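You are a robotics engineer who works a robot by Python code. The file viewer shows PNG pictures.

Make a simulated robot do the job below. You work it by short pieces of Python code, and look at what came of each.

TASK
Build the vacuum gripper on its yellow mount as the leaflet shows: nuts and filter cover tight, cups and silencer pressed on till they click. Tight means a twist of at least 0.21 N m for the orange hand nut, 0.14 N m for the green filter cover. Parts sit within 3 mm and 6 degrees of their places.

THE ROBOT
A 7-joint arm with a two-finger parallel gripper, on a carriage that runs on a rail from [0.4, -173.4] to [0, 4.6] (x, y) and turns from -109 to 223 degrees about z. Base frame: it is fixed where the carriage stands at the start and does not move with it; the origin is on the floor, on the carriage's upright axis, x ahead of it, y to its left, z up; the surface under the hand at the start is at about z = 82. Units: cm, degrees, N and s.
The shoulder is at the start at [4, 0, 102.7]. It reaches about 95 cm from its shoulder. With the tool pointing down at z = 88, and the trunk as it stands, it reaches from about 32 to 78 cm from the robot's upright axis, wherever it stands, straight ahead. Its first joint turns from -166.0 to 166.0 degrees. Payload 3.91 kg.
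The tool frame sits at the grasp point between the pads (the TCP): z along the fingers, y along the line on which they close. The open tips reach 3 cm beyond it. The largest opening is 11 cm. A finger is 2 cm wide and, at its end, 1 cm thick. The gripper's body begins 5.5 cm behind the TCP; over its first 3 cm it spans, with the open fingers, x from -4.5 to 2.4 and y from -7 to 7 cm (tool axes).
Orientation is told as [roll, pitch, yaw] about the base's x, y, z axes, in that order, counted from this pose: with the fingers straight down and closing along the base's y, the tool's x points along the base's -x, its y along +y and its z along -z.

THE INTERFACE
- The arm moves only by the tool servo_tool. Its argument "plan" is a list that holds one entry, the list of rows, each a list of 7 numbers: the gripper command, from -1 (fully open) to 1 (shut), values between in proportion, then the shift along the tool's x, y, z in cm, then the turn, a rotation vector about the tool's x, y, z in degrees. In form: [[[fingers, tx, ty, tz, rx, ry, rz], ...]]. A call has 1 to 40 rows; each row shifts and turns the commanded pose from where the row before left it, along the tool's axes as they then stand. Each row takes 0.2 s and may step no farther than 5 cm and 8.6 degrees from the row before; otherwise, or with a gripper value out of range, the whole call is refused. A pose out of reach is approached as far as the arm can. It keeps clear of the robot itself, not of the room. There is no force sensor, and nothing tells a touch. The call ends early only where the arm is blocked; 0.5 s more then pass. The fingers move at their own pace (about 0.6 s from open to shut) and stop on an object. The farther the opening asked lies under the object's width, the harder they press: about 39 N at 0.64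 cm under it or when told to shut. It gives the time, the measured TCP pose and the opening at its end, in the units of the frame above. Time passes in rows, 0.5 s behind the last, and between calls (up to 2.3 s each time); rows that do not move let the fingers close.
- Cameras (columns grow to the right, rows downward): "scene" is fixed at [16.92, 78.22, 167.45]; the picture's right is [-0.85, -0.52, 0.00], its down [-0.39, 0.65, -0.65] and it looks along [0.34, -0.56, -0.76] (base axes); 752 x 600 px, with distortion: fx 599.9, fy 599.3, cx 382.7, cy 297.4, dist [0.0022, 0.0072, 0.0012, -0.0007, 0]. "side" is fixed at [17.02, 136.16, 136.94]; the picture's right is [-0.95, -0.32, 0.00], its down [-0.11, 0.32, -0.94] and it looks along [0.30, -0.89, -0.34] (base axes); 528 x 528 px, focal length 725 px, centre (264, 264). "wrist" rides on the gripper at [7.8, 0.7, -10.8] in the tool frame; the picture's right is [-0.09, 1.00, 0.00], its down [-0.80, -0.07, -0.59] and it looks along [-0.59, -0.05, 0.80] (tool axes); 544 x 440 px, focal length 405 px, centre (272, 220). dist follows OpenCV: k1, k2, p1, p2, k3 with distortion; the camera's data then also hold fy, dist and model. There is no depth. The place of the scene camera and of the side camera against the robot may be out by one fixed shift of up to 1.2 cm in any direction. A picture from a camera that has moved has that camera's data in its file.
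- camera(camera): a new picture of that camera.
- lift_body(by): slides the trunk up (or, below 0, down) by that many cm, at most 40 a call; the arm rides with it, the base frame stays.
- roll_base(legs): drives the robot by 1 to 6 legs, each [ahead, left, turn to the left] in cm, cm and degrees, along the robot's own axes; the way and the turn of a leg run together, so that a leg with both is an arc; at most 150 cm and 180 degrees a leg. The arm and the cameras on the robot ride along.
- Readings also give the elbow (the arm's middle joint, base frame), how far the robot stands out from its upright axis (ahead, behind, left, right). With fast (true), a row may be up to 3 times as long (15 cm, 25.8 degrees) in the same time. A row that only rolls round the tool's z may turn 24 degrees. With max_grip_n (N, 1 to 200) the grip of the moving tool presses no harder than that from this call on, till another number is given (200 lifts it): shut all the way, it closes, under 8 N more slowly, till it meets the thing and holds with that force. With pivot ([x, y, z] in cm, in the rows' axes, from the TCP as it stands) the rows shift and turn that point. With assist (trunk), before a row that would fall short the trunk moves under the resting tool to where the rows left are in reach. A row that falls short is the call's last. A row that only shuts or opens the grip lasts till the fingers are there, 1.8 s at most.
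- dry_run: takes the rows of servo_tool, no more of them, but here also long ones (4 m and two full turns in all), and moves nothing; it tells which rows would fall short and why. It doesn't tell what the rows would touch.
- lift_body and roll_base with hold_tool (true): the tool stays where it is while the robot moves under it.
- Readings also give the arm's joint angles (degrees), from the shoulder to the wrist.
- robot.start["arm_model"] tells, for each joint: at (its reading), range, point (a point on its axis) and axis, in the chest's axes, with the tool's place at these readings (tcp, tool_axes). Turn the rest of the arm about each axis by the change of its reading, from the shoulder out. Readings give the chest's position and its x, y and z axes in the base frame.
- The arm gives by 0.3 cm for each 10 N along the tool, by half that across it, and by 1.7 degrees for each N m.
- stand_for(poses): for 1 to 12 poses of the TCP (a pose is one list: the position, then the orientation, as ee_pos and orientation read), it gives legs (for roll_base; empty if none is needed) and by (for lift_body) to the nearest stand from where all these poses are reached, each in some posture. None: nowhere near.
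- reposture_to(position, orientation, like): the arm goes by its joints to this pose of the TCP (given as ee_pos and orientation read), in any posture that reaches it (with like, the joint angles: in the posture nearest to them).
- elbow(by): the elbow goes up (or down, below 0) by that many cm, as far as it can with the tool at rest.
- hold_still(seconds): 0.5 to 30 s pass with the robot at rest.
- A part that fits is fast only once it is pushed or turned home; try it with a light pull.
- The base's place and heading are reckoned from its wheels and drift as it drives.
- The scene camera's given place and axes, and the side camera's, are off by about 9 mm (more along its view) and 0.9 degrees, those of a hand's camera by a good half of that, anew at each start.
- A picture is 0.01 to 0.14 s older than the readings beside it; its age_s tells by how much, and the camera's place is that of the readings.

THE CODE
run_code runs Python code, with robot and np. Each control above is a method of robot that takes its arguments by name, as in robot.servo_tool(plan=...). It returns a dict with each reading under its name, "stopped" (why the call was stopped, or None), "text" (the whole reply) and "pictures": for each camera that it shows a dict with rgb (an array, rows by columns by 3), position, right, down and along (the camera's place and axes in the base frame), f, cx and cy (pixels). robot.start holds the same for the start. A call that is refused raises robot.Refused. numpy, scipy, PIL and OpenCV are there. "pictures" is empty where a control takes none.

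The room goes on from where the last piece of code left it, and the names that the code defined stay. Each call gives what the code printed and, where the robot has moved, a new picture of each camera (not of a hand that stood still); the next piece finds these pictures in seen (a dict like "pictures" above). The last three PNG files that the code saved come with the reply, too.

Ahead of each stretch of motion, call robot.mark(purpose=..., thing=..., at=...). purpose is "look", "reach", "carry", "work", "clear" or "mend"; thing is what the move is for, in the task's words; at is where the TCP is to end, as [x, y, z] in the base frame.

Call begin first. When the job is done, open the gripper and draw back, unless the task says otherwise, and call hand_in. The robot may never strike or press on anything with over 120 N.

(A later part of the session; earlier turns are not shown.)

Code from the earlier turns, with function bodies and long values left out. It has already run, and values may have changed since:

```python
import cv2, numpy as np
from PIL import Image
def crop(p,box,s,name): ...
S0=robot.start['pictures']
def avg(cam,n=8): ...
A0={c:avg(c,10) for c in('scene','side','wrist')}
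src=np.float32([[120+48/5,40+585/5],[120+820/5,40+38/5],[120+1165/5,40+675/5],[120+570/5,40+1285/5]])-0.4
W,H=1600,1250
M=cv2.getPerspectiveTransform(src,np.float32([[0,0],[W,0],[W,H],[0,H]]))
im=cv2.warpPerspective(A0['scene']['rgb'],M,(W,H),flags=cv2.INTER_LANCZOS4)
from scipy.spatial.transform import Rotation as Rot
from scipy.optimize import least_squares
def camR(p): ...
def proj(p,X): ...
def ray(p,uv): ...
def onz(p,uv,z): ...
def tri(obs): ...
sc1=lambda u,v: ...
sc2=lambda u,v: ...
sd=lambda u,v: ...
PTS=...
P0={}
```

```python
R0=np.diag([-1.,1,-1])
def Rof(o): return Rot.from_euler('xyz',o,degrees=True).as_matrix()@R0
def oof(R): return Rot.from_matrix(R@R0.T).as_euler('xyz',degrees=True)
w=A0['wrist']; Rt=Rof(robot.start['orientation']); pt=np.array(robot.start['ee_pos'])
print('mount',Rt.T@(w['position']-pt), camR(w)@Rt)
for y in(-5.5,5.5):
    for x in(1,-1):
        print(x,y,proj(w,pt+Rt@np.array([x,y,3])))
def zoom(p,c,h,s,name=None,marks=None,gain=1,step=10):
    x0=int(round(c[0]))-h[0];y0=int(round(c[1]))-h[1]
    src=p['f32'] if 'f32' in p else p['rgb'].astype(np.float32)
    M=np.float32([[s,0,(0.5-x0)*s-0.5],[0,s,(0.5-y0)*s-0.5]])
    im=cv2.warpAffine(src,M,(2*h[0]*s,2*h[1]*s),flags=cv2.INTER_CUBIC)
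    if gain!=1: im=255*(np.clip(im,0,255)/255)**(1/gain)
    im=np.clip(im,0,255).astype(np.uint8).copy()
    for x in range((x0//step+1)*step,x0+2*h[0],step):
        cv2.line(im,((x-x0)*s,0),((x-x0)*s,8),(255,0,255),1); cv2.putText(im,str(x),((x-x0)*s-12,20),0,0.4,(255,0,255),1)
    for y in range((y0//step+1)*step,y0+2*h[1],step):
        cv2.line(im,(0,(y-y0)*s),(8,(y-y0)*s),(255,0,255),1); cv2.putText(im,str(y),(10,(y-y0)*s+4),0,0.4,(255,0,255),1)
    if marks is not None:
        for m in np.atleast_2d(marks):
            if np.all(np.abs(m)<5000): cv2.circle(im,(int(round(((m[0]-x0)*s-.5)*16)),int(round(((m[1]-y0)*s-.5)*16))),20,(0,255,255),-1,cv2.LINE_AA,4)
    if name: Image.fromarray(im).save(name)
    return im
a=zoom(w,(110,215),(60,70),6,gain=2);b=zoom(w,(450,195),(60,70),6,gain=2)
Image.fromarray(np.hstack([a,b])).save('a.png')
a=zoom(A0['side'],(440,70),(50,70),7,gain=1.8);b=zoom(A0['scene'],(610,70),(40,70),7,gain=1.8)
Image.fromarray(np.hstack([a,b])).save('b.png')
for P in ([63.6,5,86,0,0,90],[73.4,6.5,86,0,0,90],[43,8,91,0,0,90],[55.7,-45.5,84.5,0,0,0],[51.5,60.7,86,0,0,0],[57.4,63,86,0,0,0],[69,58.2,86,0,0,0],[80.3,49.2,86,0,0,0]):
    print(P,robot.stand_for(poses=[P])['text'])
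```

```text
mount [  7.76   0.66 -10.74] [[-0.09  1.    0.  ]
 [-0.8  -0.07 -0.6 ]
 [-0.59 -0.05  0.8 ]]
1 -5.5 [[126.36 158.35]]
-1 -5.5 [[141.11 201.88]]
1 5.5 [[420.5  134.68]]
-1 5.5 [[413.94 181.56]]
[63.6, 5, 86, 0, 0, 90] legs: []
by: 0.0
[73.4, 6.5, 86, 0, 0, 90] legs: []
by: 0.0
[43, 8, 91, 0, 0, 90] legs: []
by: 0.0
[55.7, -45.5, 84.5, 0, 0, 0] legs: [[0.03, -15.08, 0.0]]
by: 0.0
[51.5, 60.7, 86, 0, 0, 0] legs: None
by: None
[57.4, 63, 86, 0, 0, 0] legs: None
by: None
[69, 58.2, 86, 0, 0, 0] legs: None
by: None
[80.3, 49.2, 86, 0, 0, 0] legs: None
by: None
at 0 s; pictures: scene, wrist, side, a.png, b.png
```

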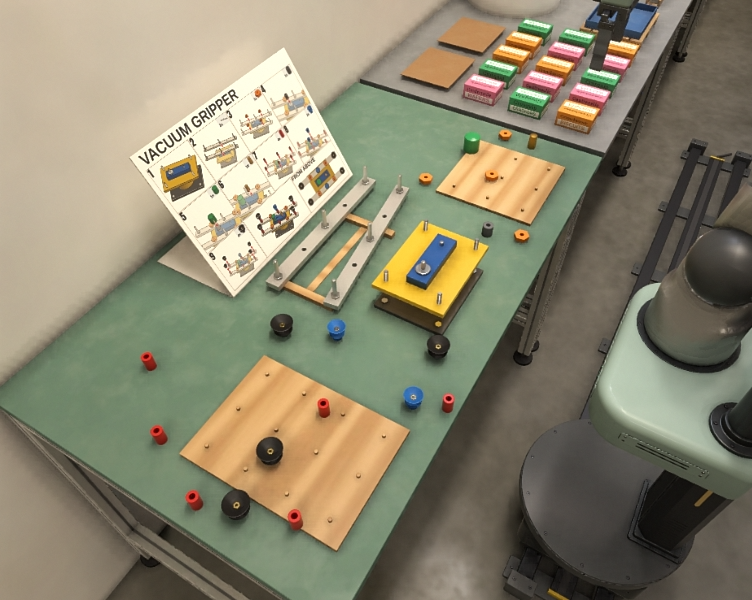

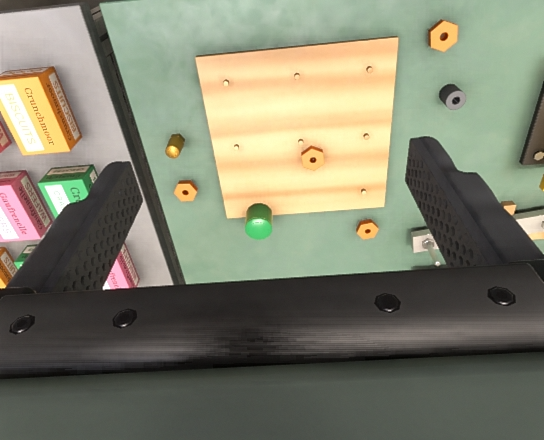

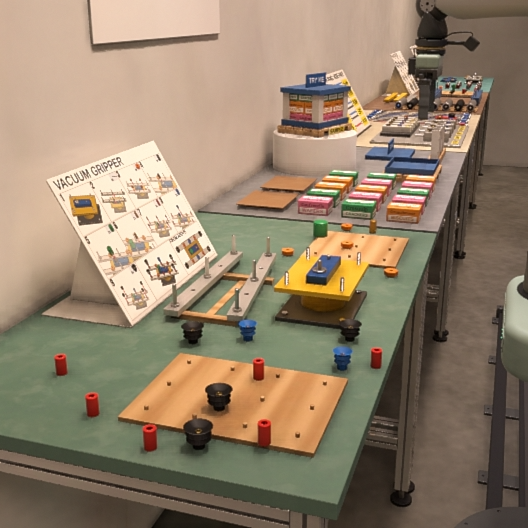

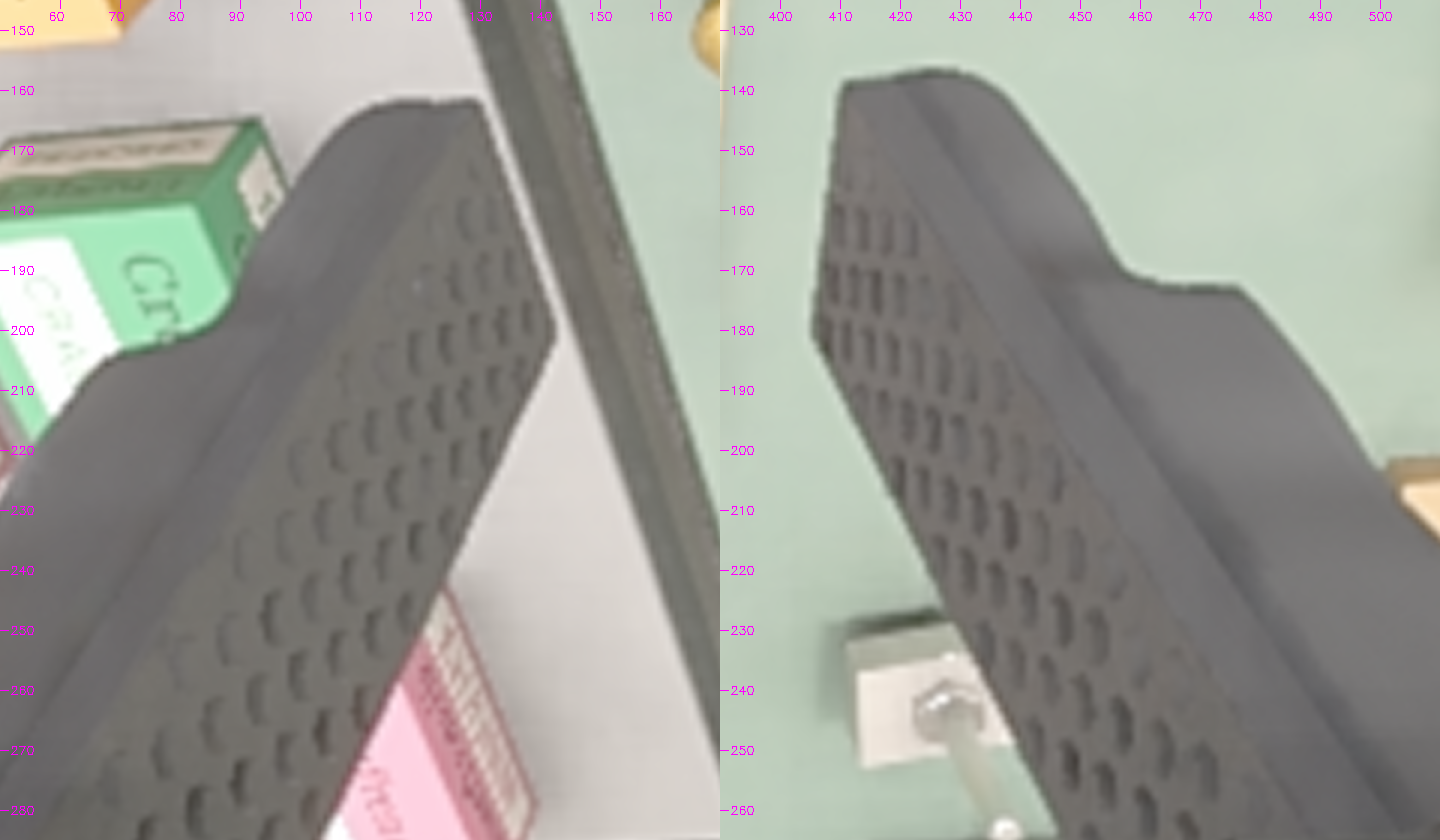

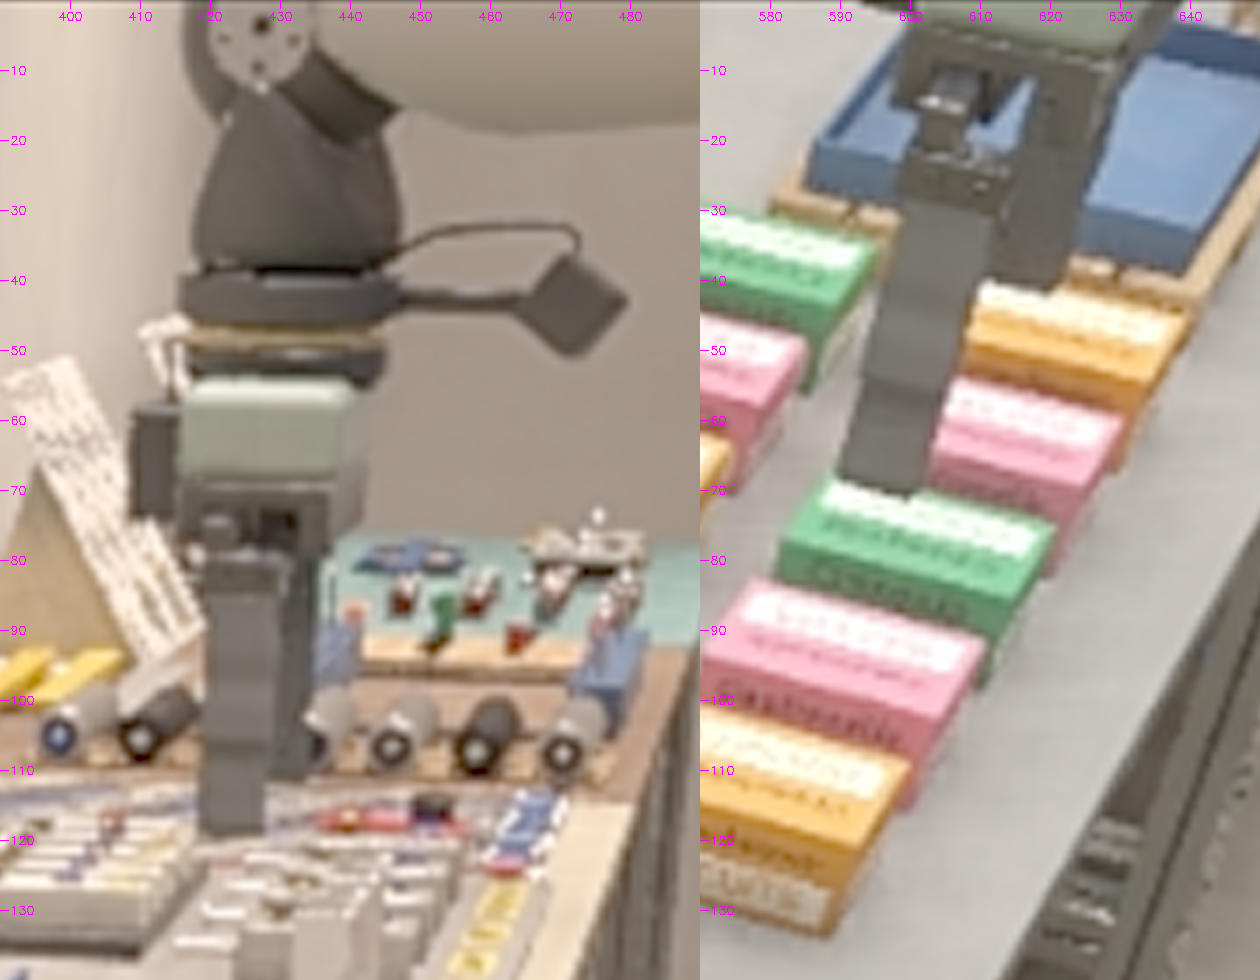

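```python
from scipy.spatial.transform import Slerp
ST={'p':np.array(robot.start['ee_pos'],float),'R':Rof(robot.start['orientation']),'g':-1.0,'r':robot.start}
def gw(w): return float(np.clip(1-2*w/11.0,-1,1))
def Ry(yaw,tilt=0):
    # tilt>0: fingers lean toward the way the camera looks (away from the camera side)
    return Rot.from_euler('z',yaw,degrees=True).as_matrix()@Rot.from_euler('y',-tilt,degrees=True).as_matrix()@R0
def mkrows(poses,p=None,R=None):
    p=ST['p'] if p is None else p; R=ST['R'] if R is None else R; rows=[]
    for q,Q,g in poses:
        rows.append([float(g)]+[float(v) for v in R.T@(q-p)]+[float(v) for v in Rot.from_matrix(R.T@Q).as_rotvec(degrees=True)]); p,R=q,Q
    return rows
def path(wps,v=4.0,wv=8.0,rnd=4.0,vend=None,R=None,g=None,gspan=(0,0.8),rspan=(0,1),acc=1.5):
    """wps: positions; orientation slerps to R over rspan of the length, grip goes to g over gspan"""
    P=[ST['p']]+[np.array(q,float) for q in wps]; pts=[P[0]]
    for i in range(1,len(P)-1):
        a=P[i-1]-P[i];b=P[i+1]-P[i];la=np.linalg.norm(a);lb=np.linalg.norm(b)
        r=rnd[i-1] if np.ndim(rnd) else rnd
        ra=min(r,la*(0.9 if i==1 else .5)); rb=min(r,lb*(0.9 if i==len(P)-2 else .5))
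        A=P[i]+a/max(la,1e-9)*ra;B=P[i]+b/max(lb,1e-9)*rb
        for t in np.linspace(0,1,15): pts.append((1-t)**2*A+2*t*(1-t)*P[i]+t*t*B)
    pts.append(P[-1]); pts=np.array(pts); s=np.r_[0,np.cumsum(np.linalg.norm(np.diff(pts,axis=0),axis=1))]; L=max(s[-1],1e-6)
    Ra=ST['R']; Rb=Ra if R is None else R
    rv=Rot.from_matrix(Ra.T@Rb).as_rotvec(); ang=np.degrees(np.linalg.norm(rv))
    g0=ST['g']; g1=g0 if g is None else g
    u=np.linspace(0,1,801); fr=np.clip((u-rspan[0])/(rspan[1]-rspan[0]),0,1)
    sp=np.minimum(v,np.minimum(np.sqrt(0.5**2+2*acc*u*L),np.sqrt((vend or 0.5)**2+2*acc*0.6*(1-u)*L)))
    dt=np.maximum(L/800/sp[1:],np.diff(fr)*ang/wv); T=np.r_[0,np.cumsum(dt)]; n=max(1,int(np.ceil(T[-1])))
    out=[]
    for k in range(1,n+1):
        uu=np.interp(T[-1]*k/n,T,u); q=np.array([np.interp(uu*L,s,pts[:,j]) for j in range(3)])
        f=np.clip((uu-rspan[0])/(rspan[1]-rspan[0]),0,1); h=np.clip((uu-gspan[0])/(gspan[1]-gspan[0]),0,1)
        out.append((q,Ra@Rot.from_rotvec(rv*f).as_matrix(),g0+(g1-g0)*h))
    return out
LOG=[]
def run(poses,quiet=False,**kw):
    for i in range(0,len(poses),40):
        ch=poses[i:i+40]; r=robot.servo_tool(plan=[mkrows(ch)],**kw)
        ST['p'],ST['R'],ST['g']=ch[-1]; ST['r']=r
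        e=np.array(r['ee_pos'])-ST['p']; er=Rot.from_matrix(Rof(r['orientation'])@ST['R'].T).as_rotvec(degrees=True)
        LOG.append((ST['p'].copy(),ST['R'].copy(),{k:v for k,v in r.items() if k!='pictures'}))
        if not quiet or r['stopped']: print('t',r['time'],'pos',r['ee_pos'],'ori',r['orientation'],'w',r['width'],'err',e,er,'J',r['joint angles'],'chest',r['chest position'][2],'STOP' if r['stopped'] else '',r['stopped'] or '')
        if r['stopped']: print(r['text']); break
    return r
def dry(poses): print(robot.dry_run(plan=[mkrows(poses[:40])])['text'])
pl=path([[50,-7,106]],R=Ry(70),g=-1)
print(len(pl)); dry(pl)
robot.mark(purpose='reach',thing='first bar',at=[63.6,5,85.6])
r=run(pl); print(r['text']); print(r['pictures'].keys())
W1=avg('wrist',6); crop(W1,(0,0,544,300),3,'a.png')
```

```text
11
every row is in reach
t 2.7 pos [50.08, -7.05, 105.81] ori [0.0, -0.1, 69.8] w 11.01 err [ 0.08 -0.05 -0.19] [ 0.09 -0.03 -0.2 ] J [-113.1, -41.6, -93.9, 102.2, -42.4, 78.1, -41.4] chest 102.61  
time: 2.7
ee_pos: [50.08, -7.05, 105.81]
orientation: [0.0, -0.1, 69.8]
width: 11.01
joint angles: [-113.1, -41.6, -93.9, 102.2, -42.4, 78.1, -41.4]
elbow: [17.52, -22.03, 130.67]
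joints allow a turn about the tool's z of: [240.0, -150.0]
trunk travel left (down, up): [-47.2, 11.8]
robot x, y, heading: [-0.03, -0.14, 0.0]
stands out: [57.1, 20.9, 25.6, 194.4]
chest position: [-0.01, -0.04, 102.61]
chest axes: [[1.0, 0.0, 0.0001], [0.0, 1.0, 0.0001], [-0.0001, -0.0001, 1.0]]
dict_keys([])
at 3 s; pictures: scene, wrist, side, a.png
```

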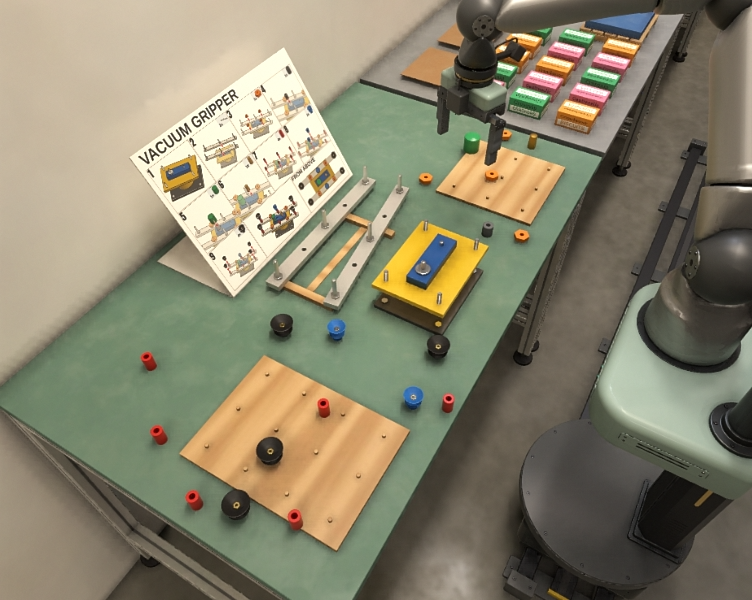

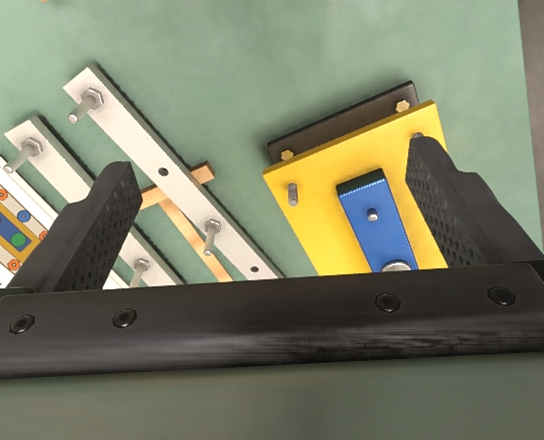

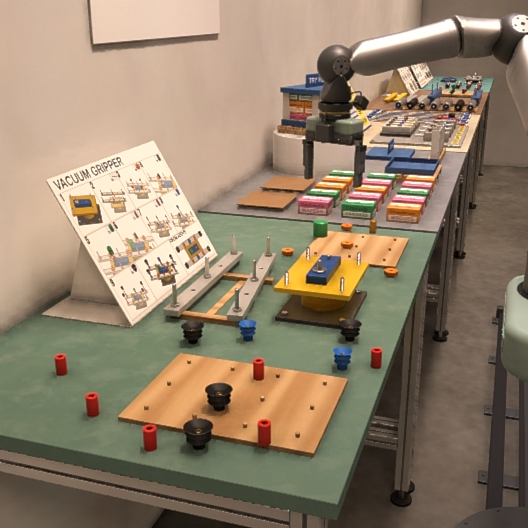

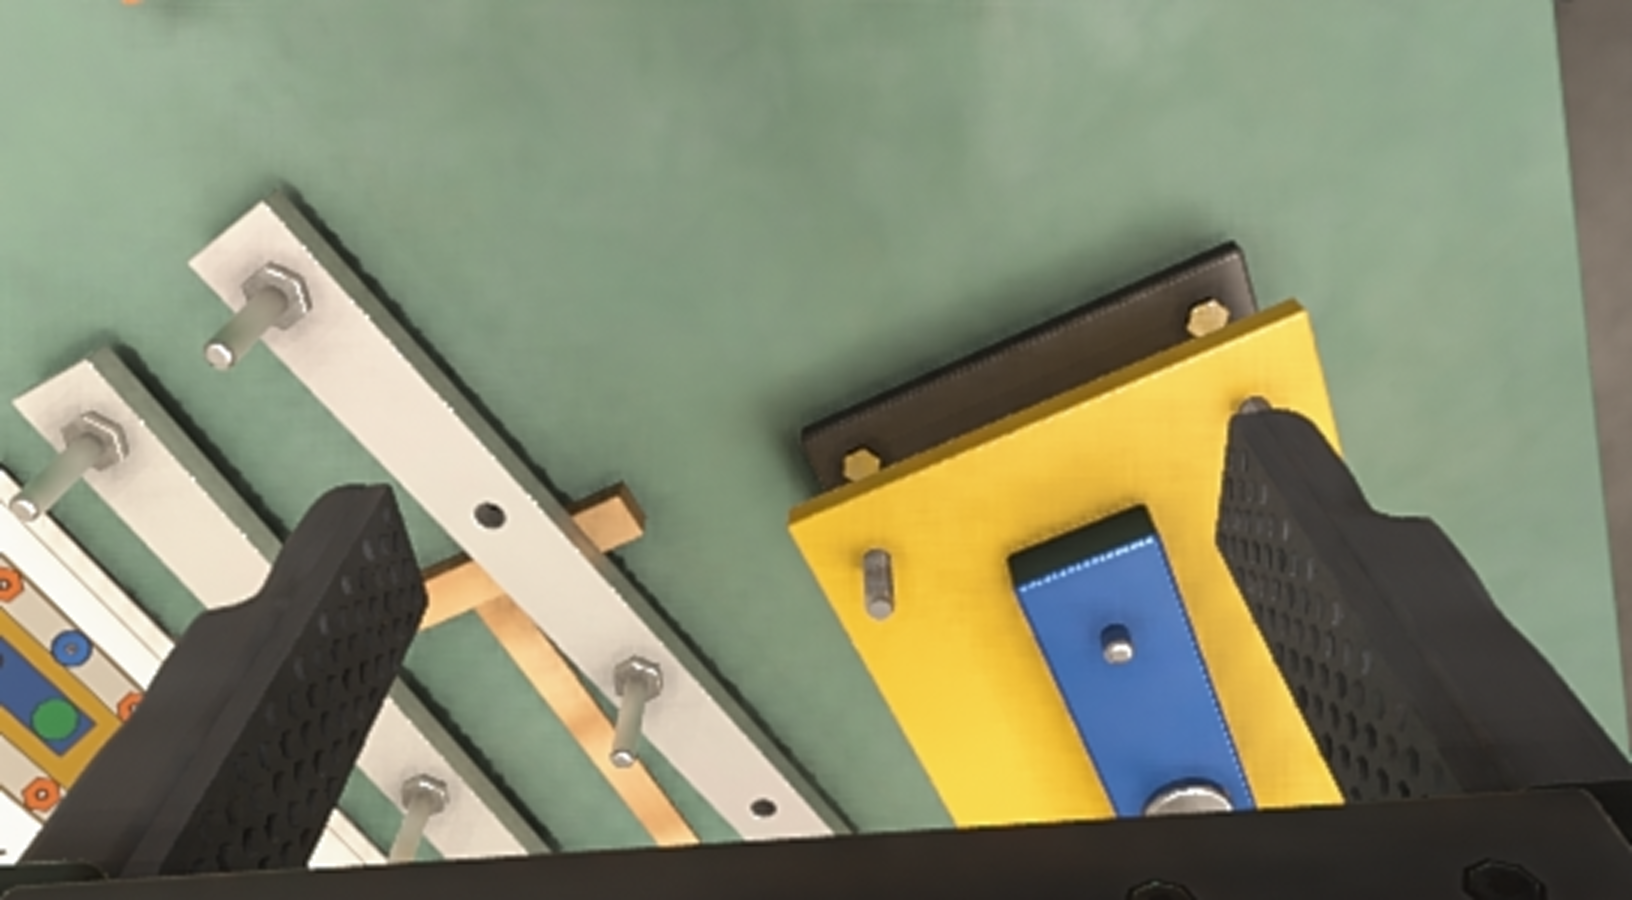

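```python
VIEWS={}  # name -> (picture, kind, {point:(uv,sigma)})
def addview(name,p,kind,obs,sig=0.4):
    VIEWS[name]=[p,kind,{k:(np.array(v,float),sig) for k,v in obs.items()}]
def addobs(name,obs,sig=0.4):
    for k,v in obs.items(): VIEWS[name][2][k]=(np.array(v,float),sig)
addview('sc',A0['scene'],'scene',{k:v[0] for k,v in PTS.items()})
addview('sd',A0['side'],'side',{k:v[1] for k,v in PTS.items()})
addobs('sc',{k:sc1(*v) for k,v in dict(fil=(953,460),bd7=(744,322),bd8=(925,122),p1=(1195,236),p2=(1144,315),p3=(1089,399),p4=(1062,194),p5=(1008,270),p6=(950,350),p7=(816,303),y4=(690,444),b2c1=(636,313),b1c1=(503,281),bl1=(754,494),bl2=(828,521)).items()})
w0=lambda u,v:np.array([150+u/4,10+v/4])
addview('W0',A0['wrist'],'wrist',{k:w0(*v) for k,v in dict(n4=(1176,104),n2=(652,599),n3=(141,730),n1=(871,884),fil=(1224,361),cover=(434,872),sil=(90,566),bd5=(183,187),bd6=(995,109),bd7=(937,787),bd8=(308,833),b2s3=(1150,1015),p1=(304,293),p2=(588,265),p3=(878,238),p4=(345,549),p5=(603,527),p6=(865,505),p7=(855,727),b2c1=(1049,905),b2c2=(1055,972)).items()})
addview('W1',W1,'wrist',{k:np.array(v)/3 for k,v in dict(b2s3=(217,353),b2h2=(490,515),b2s2=(623,758),b2h1=(763,807),b1s3=(22,508),sD=(880,608),nip=(1119,652),y4=(790,527),y3=(1306,310),b2c1=(263,202),b2c2=(189,263),b1c1=(88,359),bl1=(1019,594),bl2=(1156,538)).items()})
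CAL={'scene':np.zeros(6),'side':np.zeros(6),'wrist':np.zeros(6)}
def corr(p,kind,c=None,dv=None):
    c=CAL[kind] if c is None else c; R=camR(p); q=dict(p)
    pos=p['position']+R.T@c[:3]; R2=Rot.from_rotvec(c[3:],degrees=True).as_matrix().T@R
    if dv is not None:
        pos=pos+dv[:3]; R2=R2@Rot.from_rotvec(dv[3:],degrees=True).as_matrix().T
    q['position']=pos; q['right'],q['down'],q['along']=R2; return q
# the hand camera in the tool frame (nominal)
MR=camR(A0['wrist'])@Rof([0,0,0]); MP=np.array([7.76,0.66,-10.74])
TOOLCAM={'position':MP,'right':MR[0],'down':MR[1],'along':MR[2],'f':404.8,'cx':272.,'cy':220.}
TIP={(1,-1):(129.8,161.7),(-1,-1):(142.5,201.),(1,1):(410.3,138.5),(-1,1):(405.5,180.5)}
PT={}; DV={}; EXTRA=[]
def BA(verbose=True,sp=0.03,sr=0.05,tips=True):
    names=sorted({k for v in VIEWS.values() for k in v[2] if sum(k in u[2] for u in VIEWS.values())>=2})
    wv=[n for n,v in VIEWS.items() if v[1]=='wrist']; ix={n:i for i,n in enumerate(names)}
    X0=np.array([PT[n] if n in PT else tri([(corr(v[0],v[1]),v[2][n][0]) for v in VIEWS.values() if n in v[2]])[0] for n in names])
    x0=np.r_[CAL['scene'],CAL['side'],CAL['wrist'],np.concatenate([DV.get(n,np.zeros(6)) for n in wv]),X0.ravel()]
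    o=18+6*len(wv); tab={n:([k for k in v[2] if k in ix]) for n,v in VIEWS.items()}
    dat={n:([ix[k] for k in tab[n]],np.array([VIEWS[n][2][k][0] for k in tab[n]]),np.array([VIEWS[n][2][k][1] for k in tab[n]])[:,None]) for n in VIEWS}
    def f(x,det=False):
        c={'scene':x[:6],'side':x[6:12],'wrist':x[12:18]}; X=x[o:].reshape(-1,3); r=[];D={}
        for n,(p,kind,ob) in VIEWS.items():
            dv=x[18+6*wv.index(n):24+6*wv.index(n)] if kind=='wrist' else None
            e=proj(corr(p,kind,c[kind],dv),X[dat[n][0]])-dat[n][1]; D[n]=e; r.append((e/dat[n][2]).ravel())
        r+=[x[:3]/1,x[3:6]/.7,x[6:9]/1,x[9:12]/.7,x[12:15]/.4,x[15:18]/.4,(x[18:o].reshape(-1,6)/np.array([sp]*3+[sr]*3)).ravel()]
        if tips:
            e=proj(corr(TOOLCAM,'wrist',c['wrist']),[[.94*a,5.505*b,3] for a,b in TIP])-np.array(list(TIP.values())); D['tips']=e; r.append(e.ravel()/3)
        Pd={n:X[i] for n,i in ix.items()}
        for fn in EXTRA: r.append(np.atleast_1d(fn(Pd)))
        return D if det else np.concatenate(r)
    s=least_squares(f,x0,loss='soft_l1',f_scale=2); x=s.x
    CAL['scene'],CAL['side'],CAL['wrist']=x[:6],x[6:12],x[12:18]
    for i,n in enumerate(wv): DV[n]=x[18+6*i:24+6*i]
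    for n,i in ix.items(): PT[n]=x[o:].reshape(-1,3)[i]
    cov=np.linalg.inv(s.jac.T@s.jac); sg=np.sqrt(np.diag(cov)); global SG; SG={n:sg[o:].reshape(-1,3)[i] for n,i in ix.items()}
    if verbose:
        print(CAL,'sig wrist',sg[12:18]); D=f(x,True)
        for n,e in D.items():
            print(n,'rms %.2f'%np.sqrt((e**2).mean()),DV.get(n,''),[(k,ee) for k,ee in zip(tab.get(n,range(4)),e) if np.abs(ee).max()>1])
def show(*ns):
    for n in ns: print(n,PT[n],SG[n])
def lev(*ns,s=0.03): return lambda P:np.array([P[n][2] for n in ns])/s-np.mean([P[n][2] for n in ns])/s
def vert(a,b,s=0.05): return lambda P:(P[a]-P[b])[:2]/s
EXTRA[:]=[lev('sA','sB','sC','sD'),lev('y1','y2','y3','y4'),lev('bd1','bd2','bd3','bd4','bd5','bd6','bd7','bd8',s=.05),lev('b1h1','b1h2','b2h1','b2h2','b1c1','b2c1','b2c2',s=.05),lev('b1s1','b1s2','b1s3','b2s1','b2s2','b2s3',s=.05),lev('r1','r2','r3','r6',s=.05)]
BA(); show(*sorted(PT))
```

```text
{'scene': array([-0.22,  0.61,  0.07, -0.08,  0.35,  0.84]), 'side': array([ 0.1 ,  0.11, -0.68,  0.17, -0.21,  0.  ]), 'wrist': array([ 0.22,  0.06, -0.56,  0.12, -0.26, -0.01])} sig wrist [0.09 0.08 0.15 0.17 0.19 0.18]
sc rms 0.33  [('bd8', array([-3.13, -1.13]))]
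sd rms 0.23  [('y3', array([ 0.23, -1.29]))]
W0 rms 0.26 [ 0.  0. -0.  0.  0.  0.] [('bd8', array([-0.04, -1.12]))]
W1 rms 0.11 [-0. -0.  0.  0. -0. -0.] []
tips rms 0.74  [(0, array([-1.5 , -0.43]))]
b1c1 [ 71.71 -10.97  83.87] [0.19 0.15 0.25]
b1h1 [72.92 14.49 83.89] [0.2  0.23 0.25]
b1h2 [73.1  -0.55 83.89] [0.2  0.21 0.25]
b1s1 [72.83 22.85 88.23] [0.2  0.24 0.23]
b1s2 [72.96  6.98 88.25] [0.19 0.21 0.23]
b1s3 [73.24 -9.01 88.25] [0.2  0.15 0.23]
b2c1 [ 64.13 -12.3   83.84] [0.15 0.13 0.25]
b2c2 [ 67.09 -11.87  83.89] [0.17 0.13 0.25]
b2h1 [62.09 13.16 83.88] [0.14 0.18 0.24]
b2h2 [64.14 -1.71 83.91] [0.15 0.14 0.24]
b2s1 [60.9  21.56 88.26] [0.16 0.22 0.23]
b2s2 [63.08  5.73 88.27] [0.14 0.15 0.23]
b2s3 [ 65.35 -10.16  88.26] [0.15 0.12 0.23]
bd1 [64.87 37.82 82.34] [0.2  0.27 0.25]
bd2 [36.41 37.86 82.35] [0.17 0.23 0.25]
bd3 [36.34 58.66 82.32] [0.23 0.3  0.25]
bd4 [64.82 58.86 82.3 ] [0.25 0.34 0.25]
bd5 [ 37.69 -38.28  82.32] [0.13 0.12 0.25]
bd6 [ 37.65 -16.38  82.34] [0.08 0.09 0.25]
bd7 [ 59.6  -16.3   82.32] [0.15 0.12 0.25]
bd8 [ 59.47 -38.28  82.34] [0.25 0.16 0.25]
bl1 [49.43  3.71 90.46] [0.09 0.13 0.22]
bl2 [45.7   3.6  90.44] [0.08 0.13 0.22]
cover [ 59.24 -33.66  85.79] [0.18 0.14 0.25]
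fil [44.48 -9.84 84.07] [0.1  0.09 0.25]
k1 [64.99 32.27 85.1 ] [0.2  0.27 0.26]
k2 [39.4  22.58 84.96] [0.13 0.23 0.27]
k3 [52.   52.45 85.76] [0.21 0.3  0.25]
k4 [51.46 61.07 84.91] [0.24 0.33 0.25]
lf1 [ 93.32  30.05 108.13] [0.31 0.33 0.22]
lf2 [ 93.51 -12.01 108.06] [0.35 0.38 0.24]
lf3 [ 78.32 -11.88  82.13] [0.27 0.33 0.31]
lf4 [78.21 29.92 81.92] [0.25 0.29 0.28]
n1 [ 63.27 -18.5   82.9 ] [0.17 0.13 0.26]
n2 [ 50.76 -25.99  83.62] [0.14 0.11 0.25]
n3 [ 54.59 -43.11  82.83] [0.19 0.17 0.27]
n4 [ 37.82 -11.84  82.98] [0.08 0.09 0.25]
nip [47.59  6.09 91.19] [0.08 0.13 0.21]
p1 [ 40.73 -35.4   82.66] [0.13 0.12 0.29]
p2 [ 40.68 -27.37  82.63] [0.11 0.09 0.27]
p3 [ 40.67 -19.35  82.63] [0.1  0.09 0.26]
p4 [ 48.74 -35.39  82.57] [0.16 0.13 0.28]
p5 [ 48.69 -27.34  82.59] [0.14 0.11 0.27]
p6 [ 48.66 -19.34  82.63] [0.12 0.1  0.26]
p7 [ 56.68 -19.3   82.65] [0.15 0.11 0.26]
r1 [80.48 49.09 84.73] [0.27 0.34 0.24]
r2 [69.16 58.33 84.74] [0.25 0.34 0.24]
r3 [57.48 63.29 84.75] [0.25 0.34 0.24]
r4 [43.12 58.54 85.55] [0.23 0.31 0.25]
r5 [49.63 41.98 85.52] [0.18 0.27 0.26]
r6 [33.29 30.96 84.73] [0.15 0.22 0.24]
sA [52.73 17.32 91.02] [0.13 0.19 0.22]
sAb [52.71 17.22 88.65] [0.14 0.23 0.26]
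sB [42.35 17.26 91.02] [0.11 0.19 0.22]
sBb [42.28 17.22 88.66] [0.12 0.23 0.26]
sC [42.41  2.19 91.02] [0.1  0.17 0.22]
sCb [42.35  1.97 88.57] [0.11 0.24 0.27]
sD [52.79  2.22 91.01] [0.09 0.13 0.22]
sDb [52.75  2.17 88.59] [0.13 0.24 0.27]
sil [ 47.61 -42.79  84.7 ] [0.17 0.15 0.26]
spin [47.59 13.22 92.49] [0.12 0.23 0.25]
u1 [56.37 28.16 84.9 ] [0.17 0.25 0.27]
u2 [38.38 33.33 84.89] [0.16 0.24 0.26]
y1 [54.45 19.19 88.48] [0.14 0.2  0.22]
y2 [40.53 19.14 88.48] [0.12 0.19 0.22]
y3 [40.58  0.26 88.46] [0.07 0.11 0.22]
y4 [54.52  0.32 88.49] [0.1  0.12 0.22]
at 3 s; pictures: none, as the robot has not moved
```

```python
def yawof(a,b): d=PT[b]-PT[a]; return np.degrees(np.arctan2(d[1],d[0]))
c=(PT['b2h1']+PT['b2h2'])/2; yw=yawof('b2h2','b2h1'); print(c,yw)
r=run(path([[c[0]-2,c[1]-2,99.5],[c[0],c[1],93.5]],R=Ry(yw),g=gw(4.6),rspan=(0,.85)))
W2=avg('wrist',6)
def look(p,names,name='a.png',kind='wrist',s=3,box=None):
    q=corr(p,kind); box=box or ((272,150),(272,150))
    im=zoom(p,box[0],box[1],s,marks=proj(q,[PT[n] for n in names]) if names else None,step=50); Image.fromarray(im).save(name)
look(W2,list(PT))
```

```text
[63.11  5.73 83.89] 97.83428843186358
t 5.2 pos [63.26, 5.71, 93.39] ori [0.0, 0.0, 97.8] w 4.58 err [ 0.15 -0.02 -0.11] [ 0.    0.   -0.03] J [-147.1, -61.4, -108.7, 82.8, -58.5, 77.3, -56.3] chest 102.61
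at 5 s; pictures: scene, wrist, side, a.png
```

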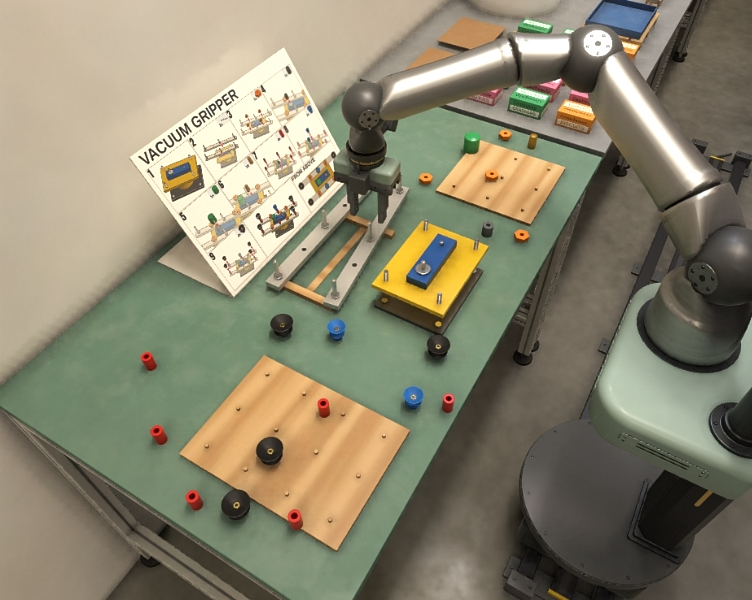

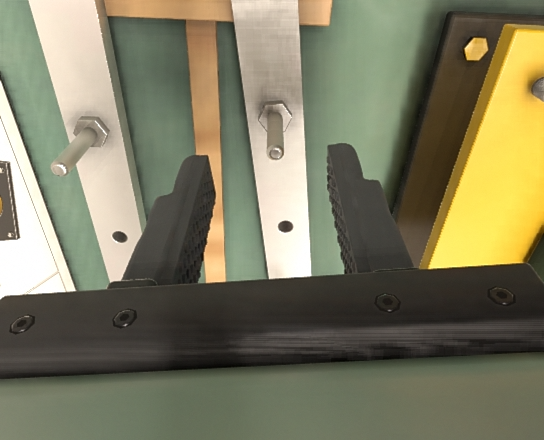

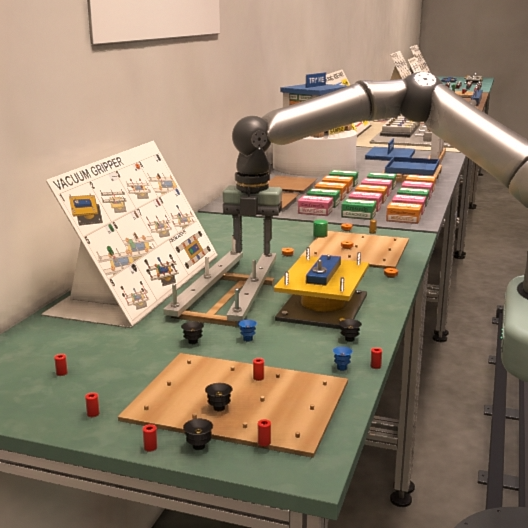

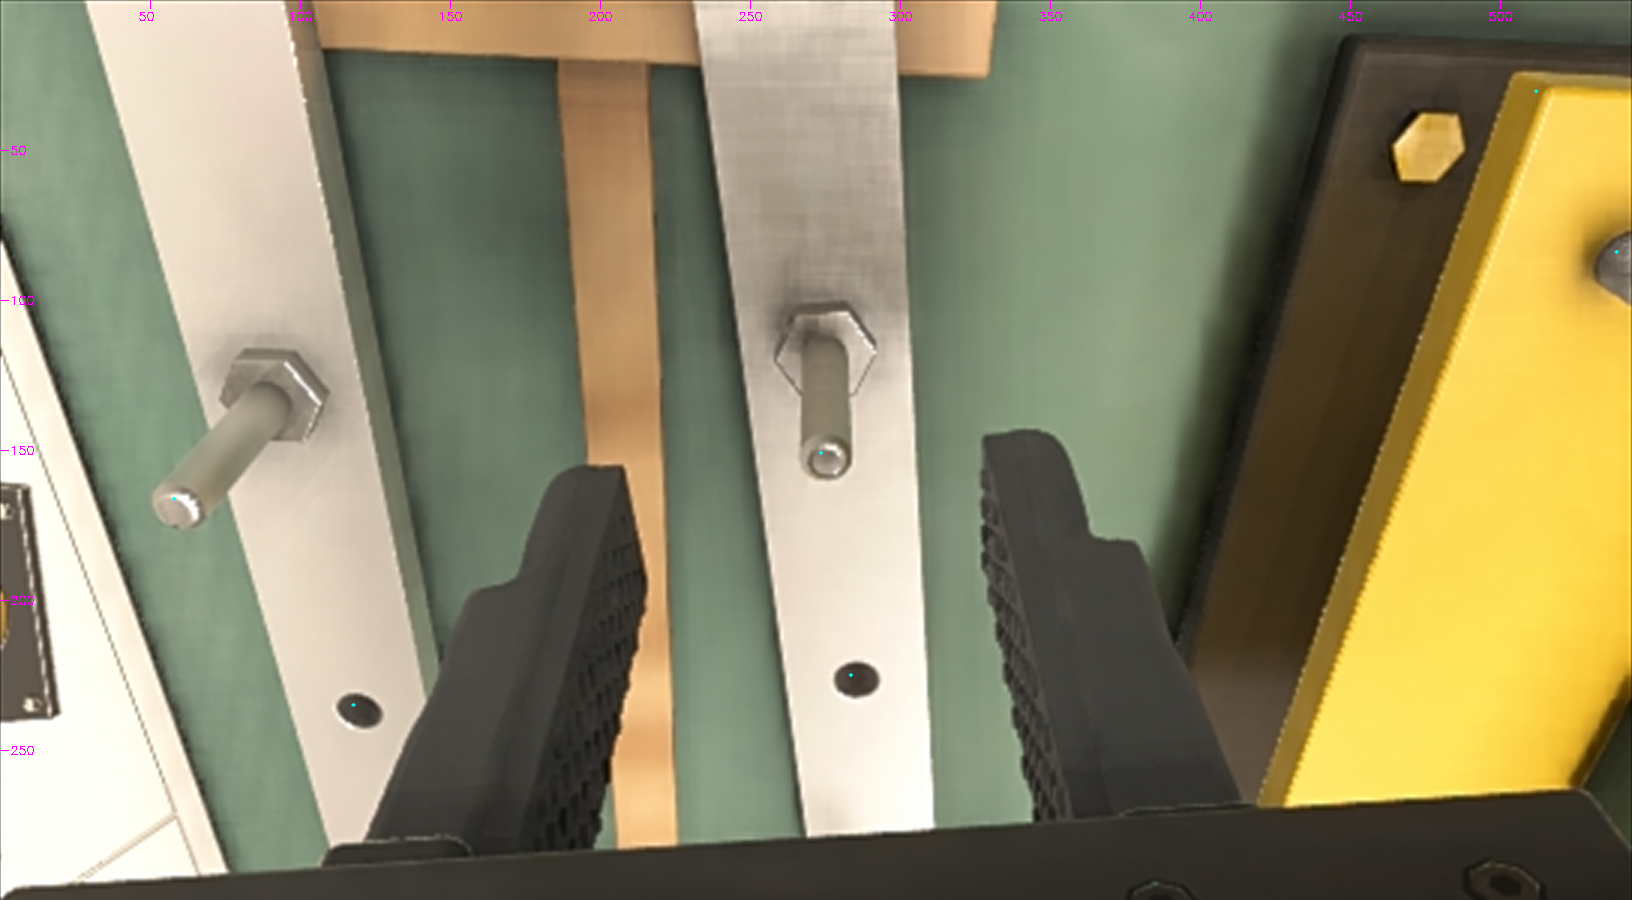

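```python
def add3(name,p,d,s=3,sig=0.4): addview(name,p,'wrist',{k:np.array(v)/s for k,v in d.items()},sig)
add3('W2',W2,dict(b2s2=(827,461),b2h1=(857,680),b1s2=(176,510),b1h1=(360,711),y4=(1547,92),bo1=(1430,150)))
addobs('W1',dict(bo1=(861/3,467/3)))
def dist(a,b,d,s=0.02): return lambda P:(np.linalg.norm(P[a]-P[b])-d)/s
def mid(a,b,c,s=0.02): return lambda P:((P[a]+P[b])/2-P[c])[:2]/s
EXTRA+=[mid('b2h1','b2h2','b2s2'),mid('b1h1','b1h2','b1s2'),mid('b2s1','b2s3','b2s2'),mid('b1s1','b1s3','b1s2')]
BA(); show('b2h1','b2h2','b2s2','b1h1','b1h2','b1s2','sA','sB','sC','sD','y4')
def toolpose(p):
    R=camR(p).T@MR; return p['position']-R@MP,R
for p in(A0['wrist'],W1,W2): a,b=toolpose(p); print(a,oof(b))
q=corr(W2,'wrist'); print([onz(q,np.array(u)/3,PT['b2h1'][2]) for u in [(834,680),(880,680),(740,340),(908,340),(693,5),(896,5),(805,830),(934,825)]])
print(robot.camera(camera='wrist').keys())
```

```text
{'scene': array([-0.09,  0.48,  0.13, -0.1 ,  0.35,  0.73]), 'side': array([ 0.41,  0.  , -0.41,  0.2 , -0.29, -0.04]), 'wrist': array([ 0.2 ,  0.02, -0.6 , -0.02, -0.15, -0.1 ])} sig wrist [0.08 0.07 0.14 0.12 0.13 0.13]
sc rms 0.34  [('bd8', array([-3.23, -1.1 ]))]
sd rms 0.22  [('y3', array([ 0.1 , -1.21]))]
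W0 rms 0.27 [ 0.    0.   -0.    0.    0.01  0.01] [('bd8', array([-0.04, -1.12]))]
W1 rms 0.18 [-0.    0.    0.01  0.01 -0.01  0.02] []
W2 rms 0.12 [ 0.   -0.   -0.01 -0.01  0.   -0.03] []
tips rms 0.72  [(0, array([-1.4 , -0.51]))]
b2h1 [61.95 13.15 84.09] [0.07 0.1  0.17]
b2h2 [64.03 -1.68 84.12] [0.07 0.1  0.17]
b2s2 [62.98  5.74 88.48] [0.07 0.09 0.16]
b1h1 [72.72 14.53 84.09] [0.09 0.13 0.17]
b1h2 [72.97 -0.47 84.1 ] [0.1  0.12 0.17]
b1s2 [72.85  7.03 88.49] [0.09 0.11 0.16]
sA [52.63 17.28 91.19] [0.09 0.14 0.16]
sB [42.28 17.19 91.2 ] [0.09 0.14 0.16]
sC [42.37  2.15 91.19] [0.08 0.14 0.16]
sD [52.73  2.19 91.18] [0.06 0.09 0.16]
y4 [54.47  0.26 88.65] [0.06 0.07 0.15]
[ 34.58 -29.6  117.34] [0. 0. 0.]
[ 50.22  -7.24 105.96] [ 0.01 -0.17 69.79]
[63.26  5.55 93.46] [ 0.04  0.11 97.74]
[array([62.42, 13.19, 84.09]), array([61.44, 13.14, 84.09]), array([64.5 ,  5.71, 84.09]), array([61.54,  5.57, 84.09]), array([65.26,  0.47, 84.09]), array([62.2 ,  0.33, 84.09]), array([62.86, 17.66, 84.09]), array([59.84, 17.35, 84.09])]
dict_keys(['stopped', 'text', 'taken', 'pictures'])
at 5 s; pictures: none, as the robot has not moved
```

```python
def tp(name):
    p=VIEWS[name][0]; a,b=toolpose(p); dv=DV.get(name,np.zeros(6))
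    q=corr(p,'wrist',np.zeros(6),dv); return toolpose(q)
META={'W0':(np.array(robot.start['ee_pos']),Rof([0,0,0]),robot.start),'W1':LOG[0],'W2':LOG[1]}
a,b=tp('W2'); off=a-ST['p']; print(off)
c=(PT['b2h1']+PT['b2h2'])/2; yw=yawof('b2h2','b2h1'); print(c,yw)
tgt=np.array([c[0],c[1],c[2]+2.0])-off
pl=path([[tgt[0],tgt[1],91],tgt],R=Ry(yw),v=2.5,rnd=1)
pl+=[(pl[-1][0],pl[-1][1],gw(3.2)),(pl[-1][0],pl[-1][1],1.0)]
r=run(pl); W3=avg('wrist',6); META['W3']=LOG[-1]; look(W3,list(PT)); print(toolpose(W3)[0])
```

```text
[ 0.16 -0.19 -0.04]
[62.99  5.74 84.1 ] 97.98872663339897
t 7.1 pos [63.03, 5.89, 86.08] ori [0.0, 0.1, 97.8] w 2.93 err [ 0.2  -0.03 -0.06] [-0.1  -0.01 -0.19] J [-147.9, -66.3, -112.8, 86.0, -63.2, 71.0, -53.3] chest 102.61  
[63.    5.78 86.15]
at 7 s; pictures: scene, wrist, side, a.png
```

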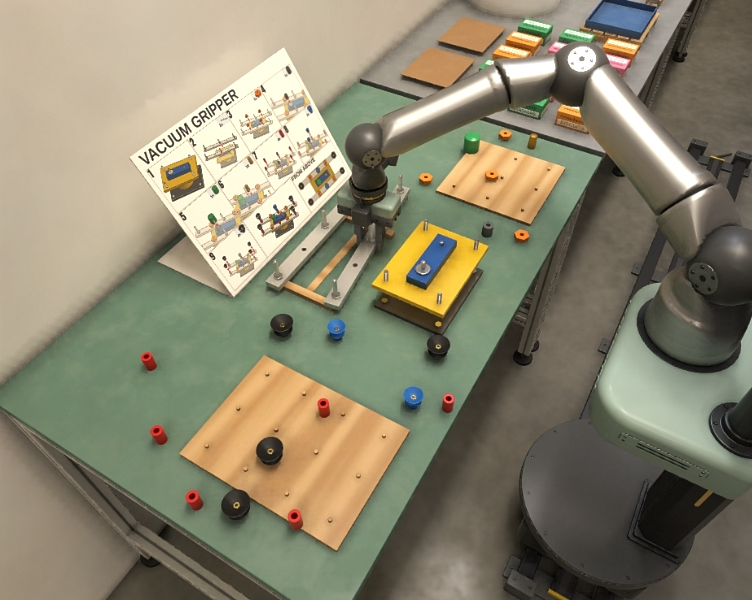

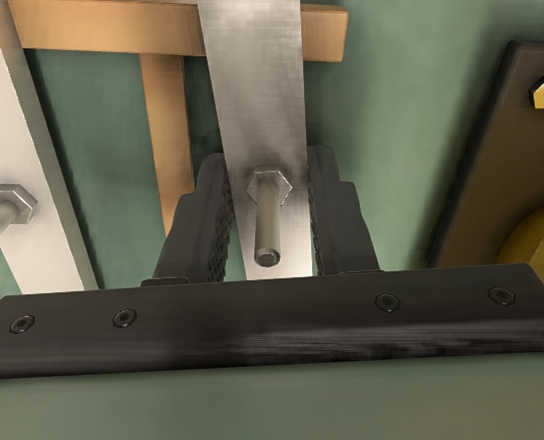

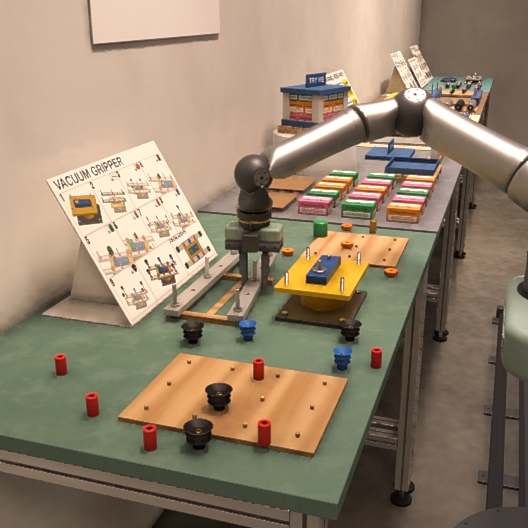

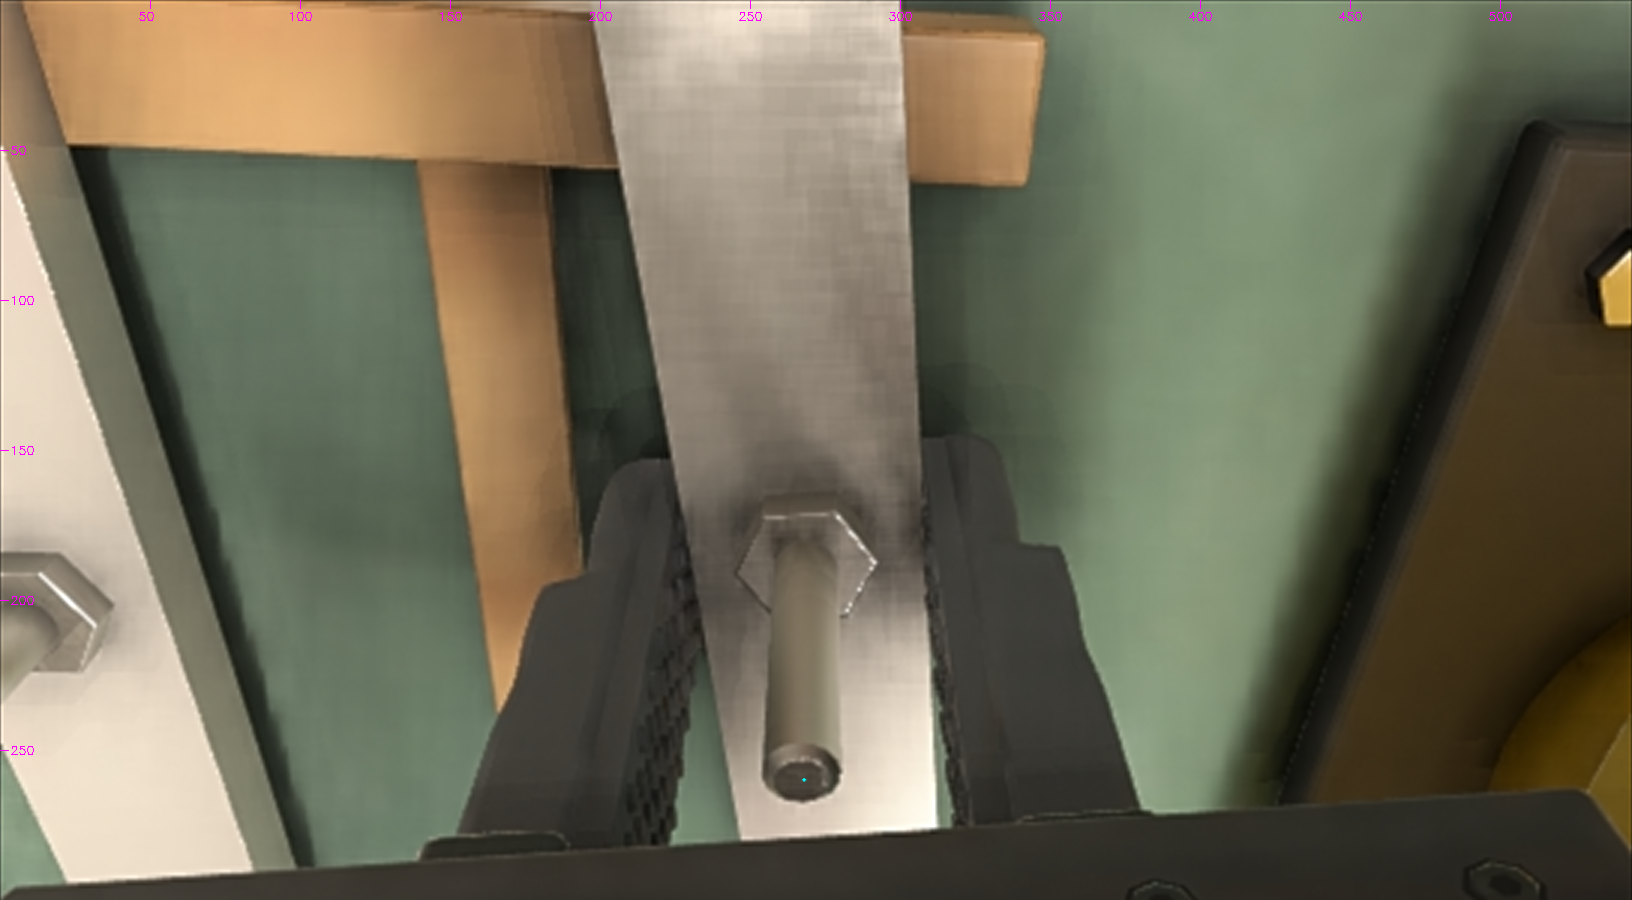

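```python
add3('W3',W3,dict(b2s2=(803,778)))
robot.mark(purpose='carry',thing='first bar',at=[42.3,9.7,91.9])
p=ST['p']
pl=path([[p[0],p[1],p[2]+8],[57,6,98],[47.5,7,98]],R=Ry(90.4),v=3.5,rnd=[5,4],rspan=(.2,.9))
r=run(pl); W4=avg('wrist',6); META['W4']=LOG[-1]; look(W4,[k for k in PT if k[:2]!='b2']); print(toolpose(W4)[0]-ST['p'])
```

```text
t 9.4 pos [47.68, 7.02, 97.94] ori [0.2, 0.2, 90.5] w 2.95 err [ 0.18  0.02 -0.06] [-0.2  0.2  0.1] J [-129.7, -46.6, -96.0, 113.5, -50.2, 70.0, -37.0] chest 102.61  
[ 0.15 -0.15  0.07]
at 9 s; pictures: scene, wrist, side, a.png
```

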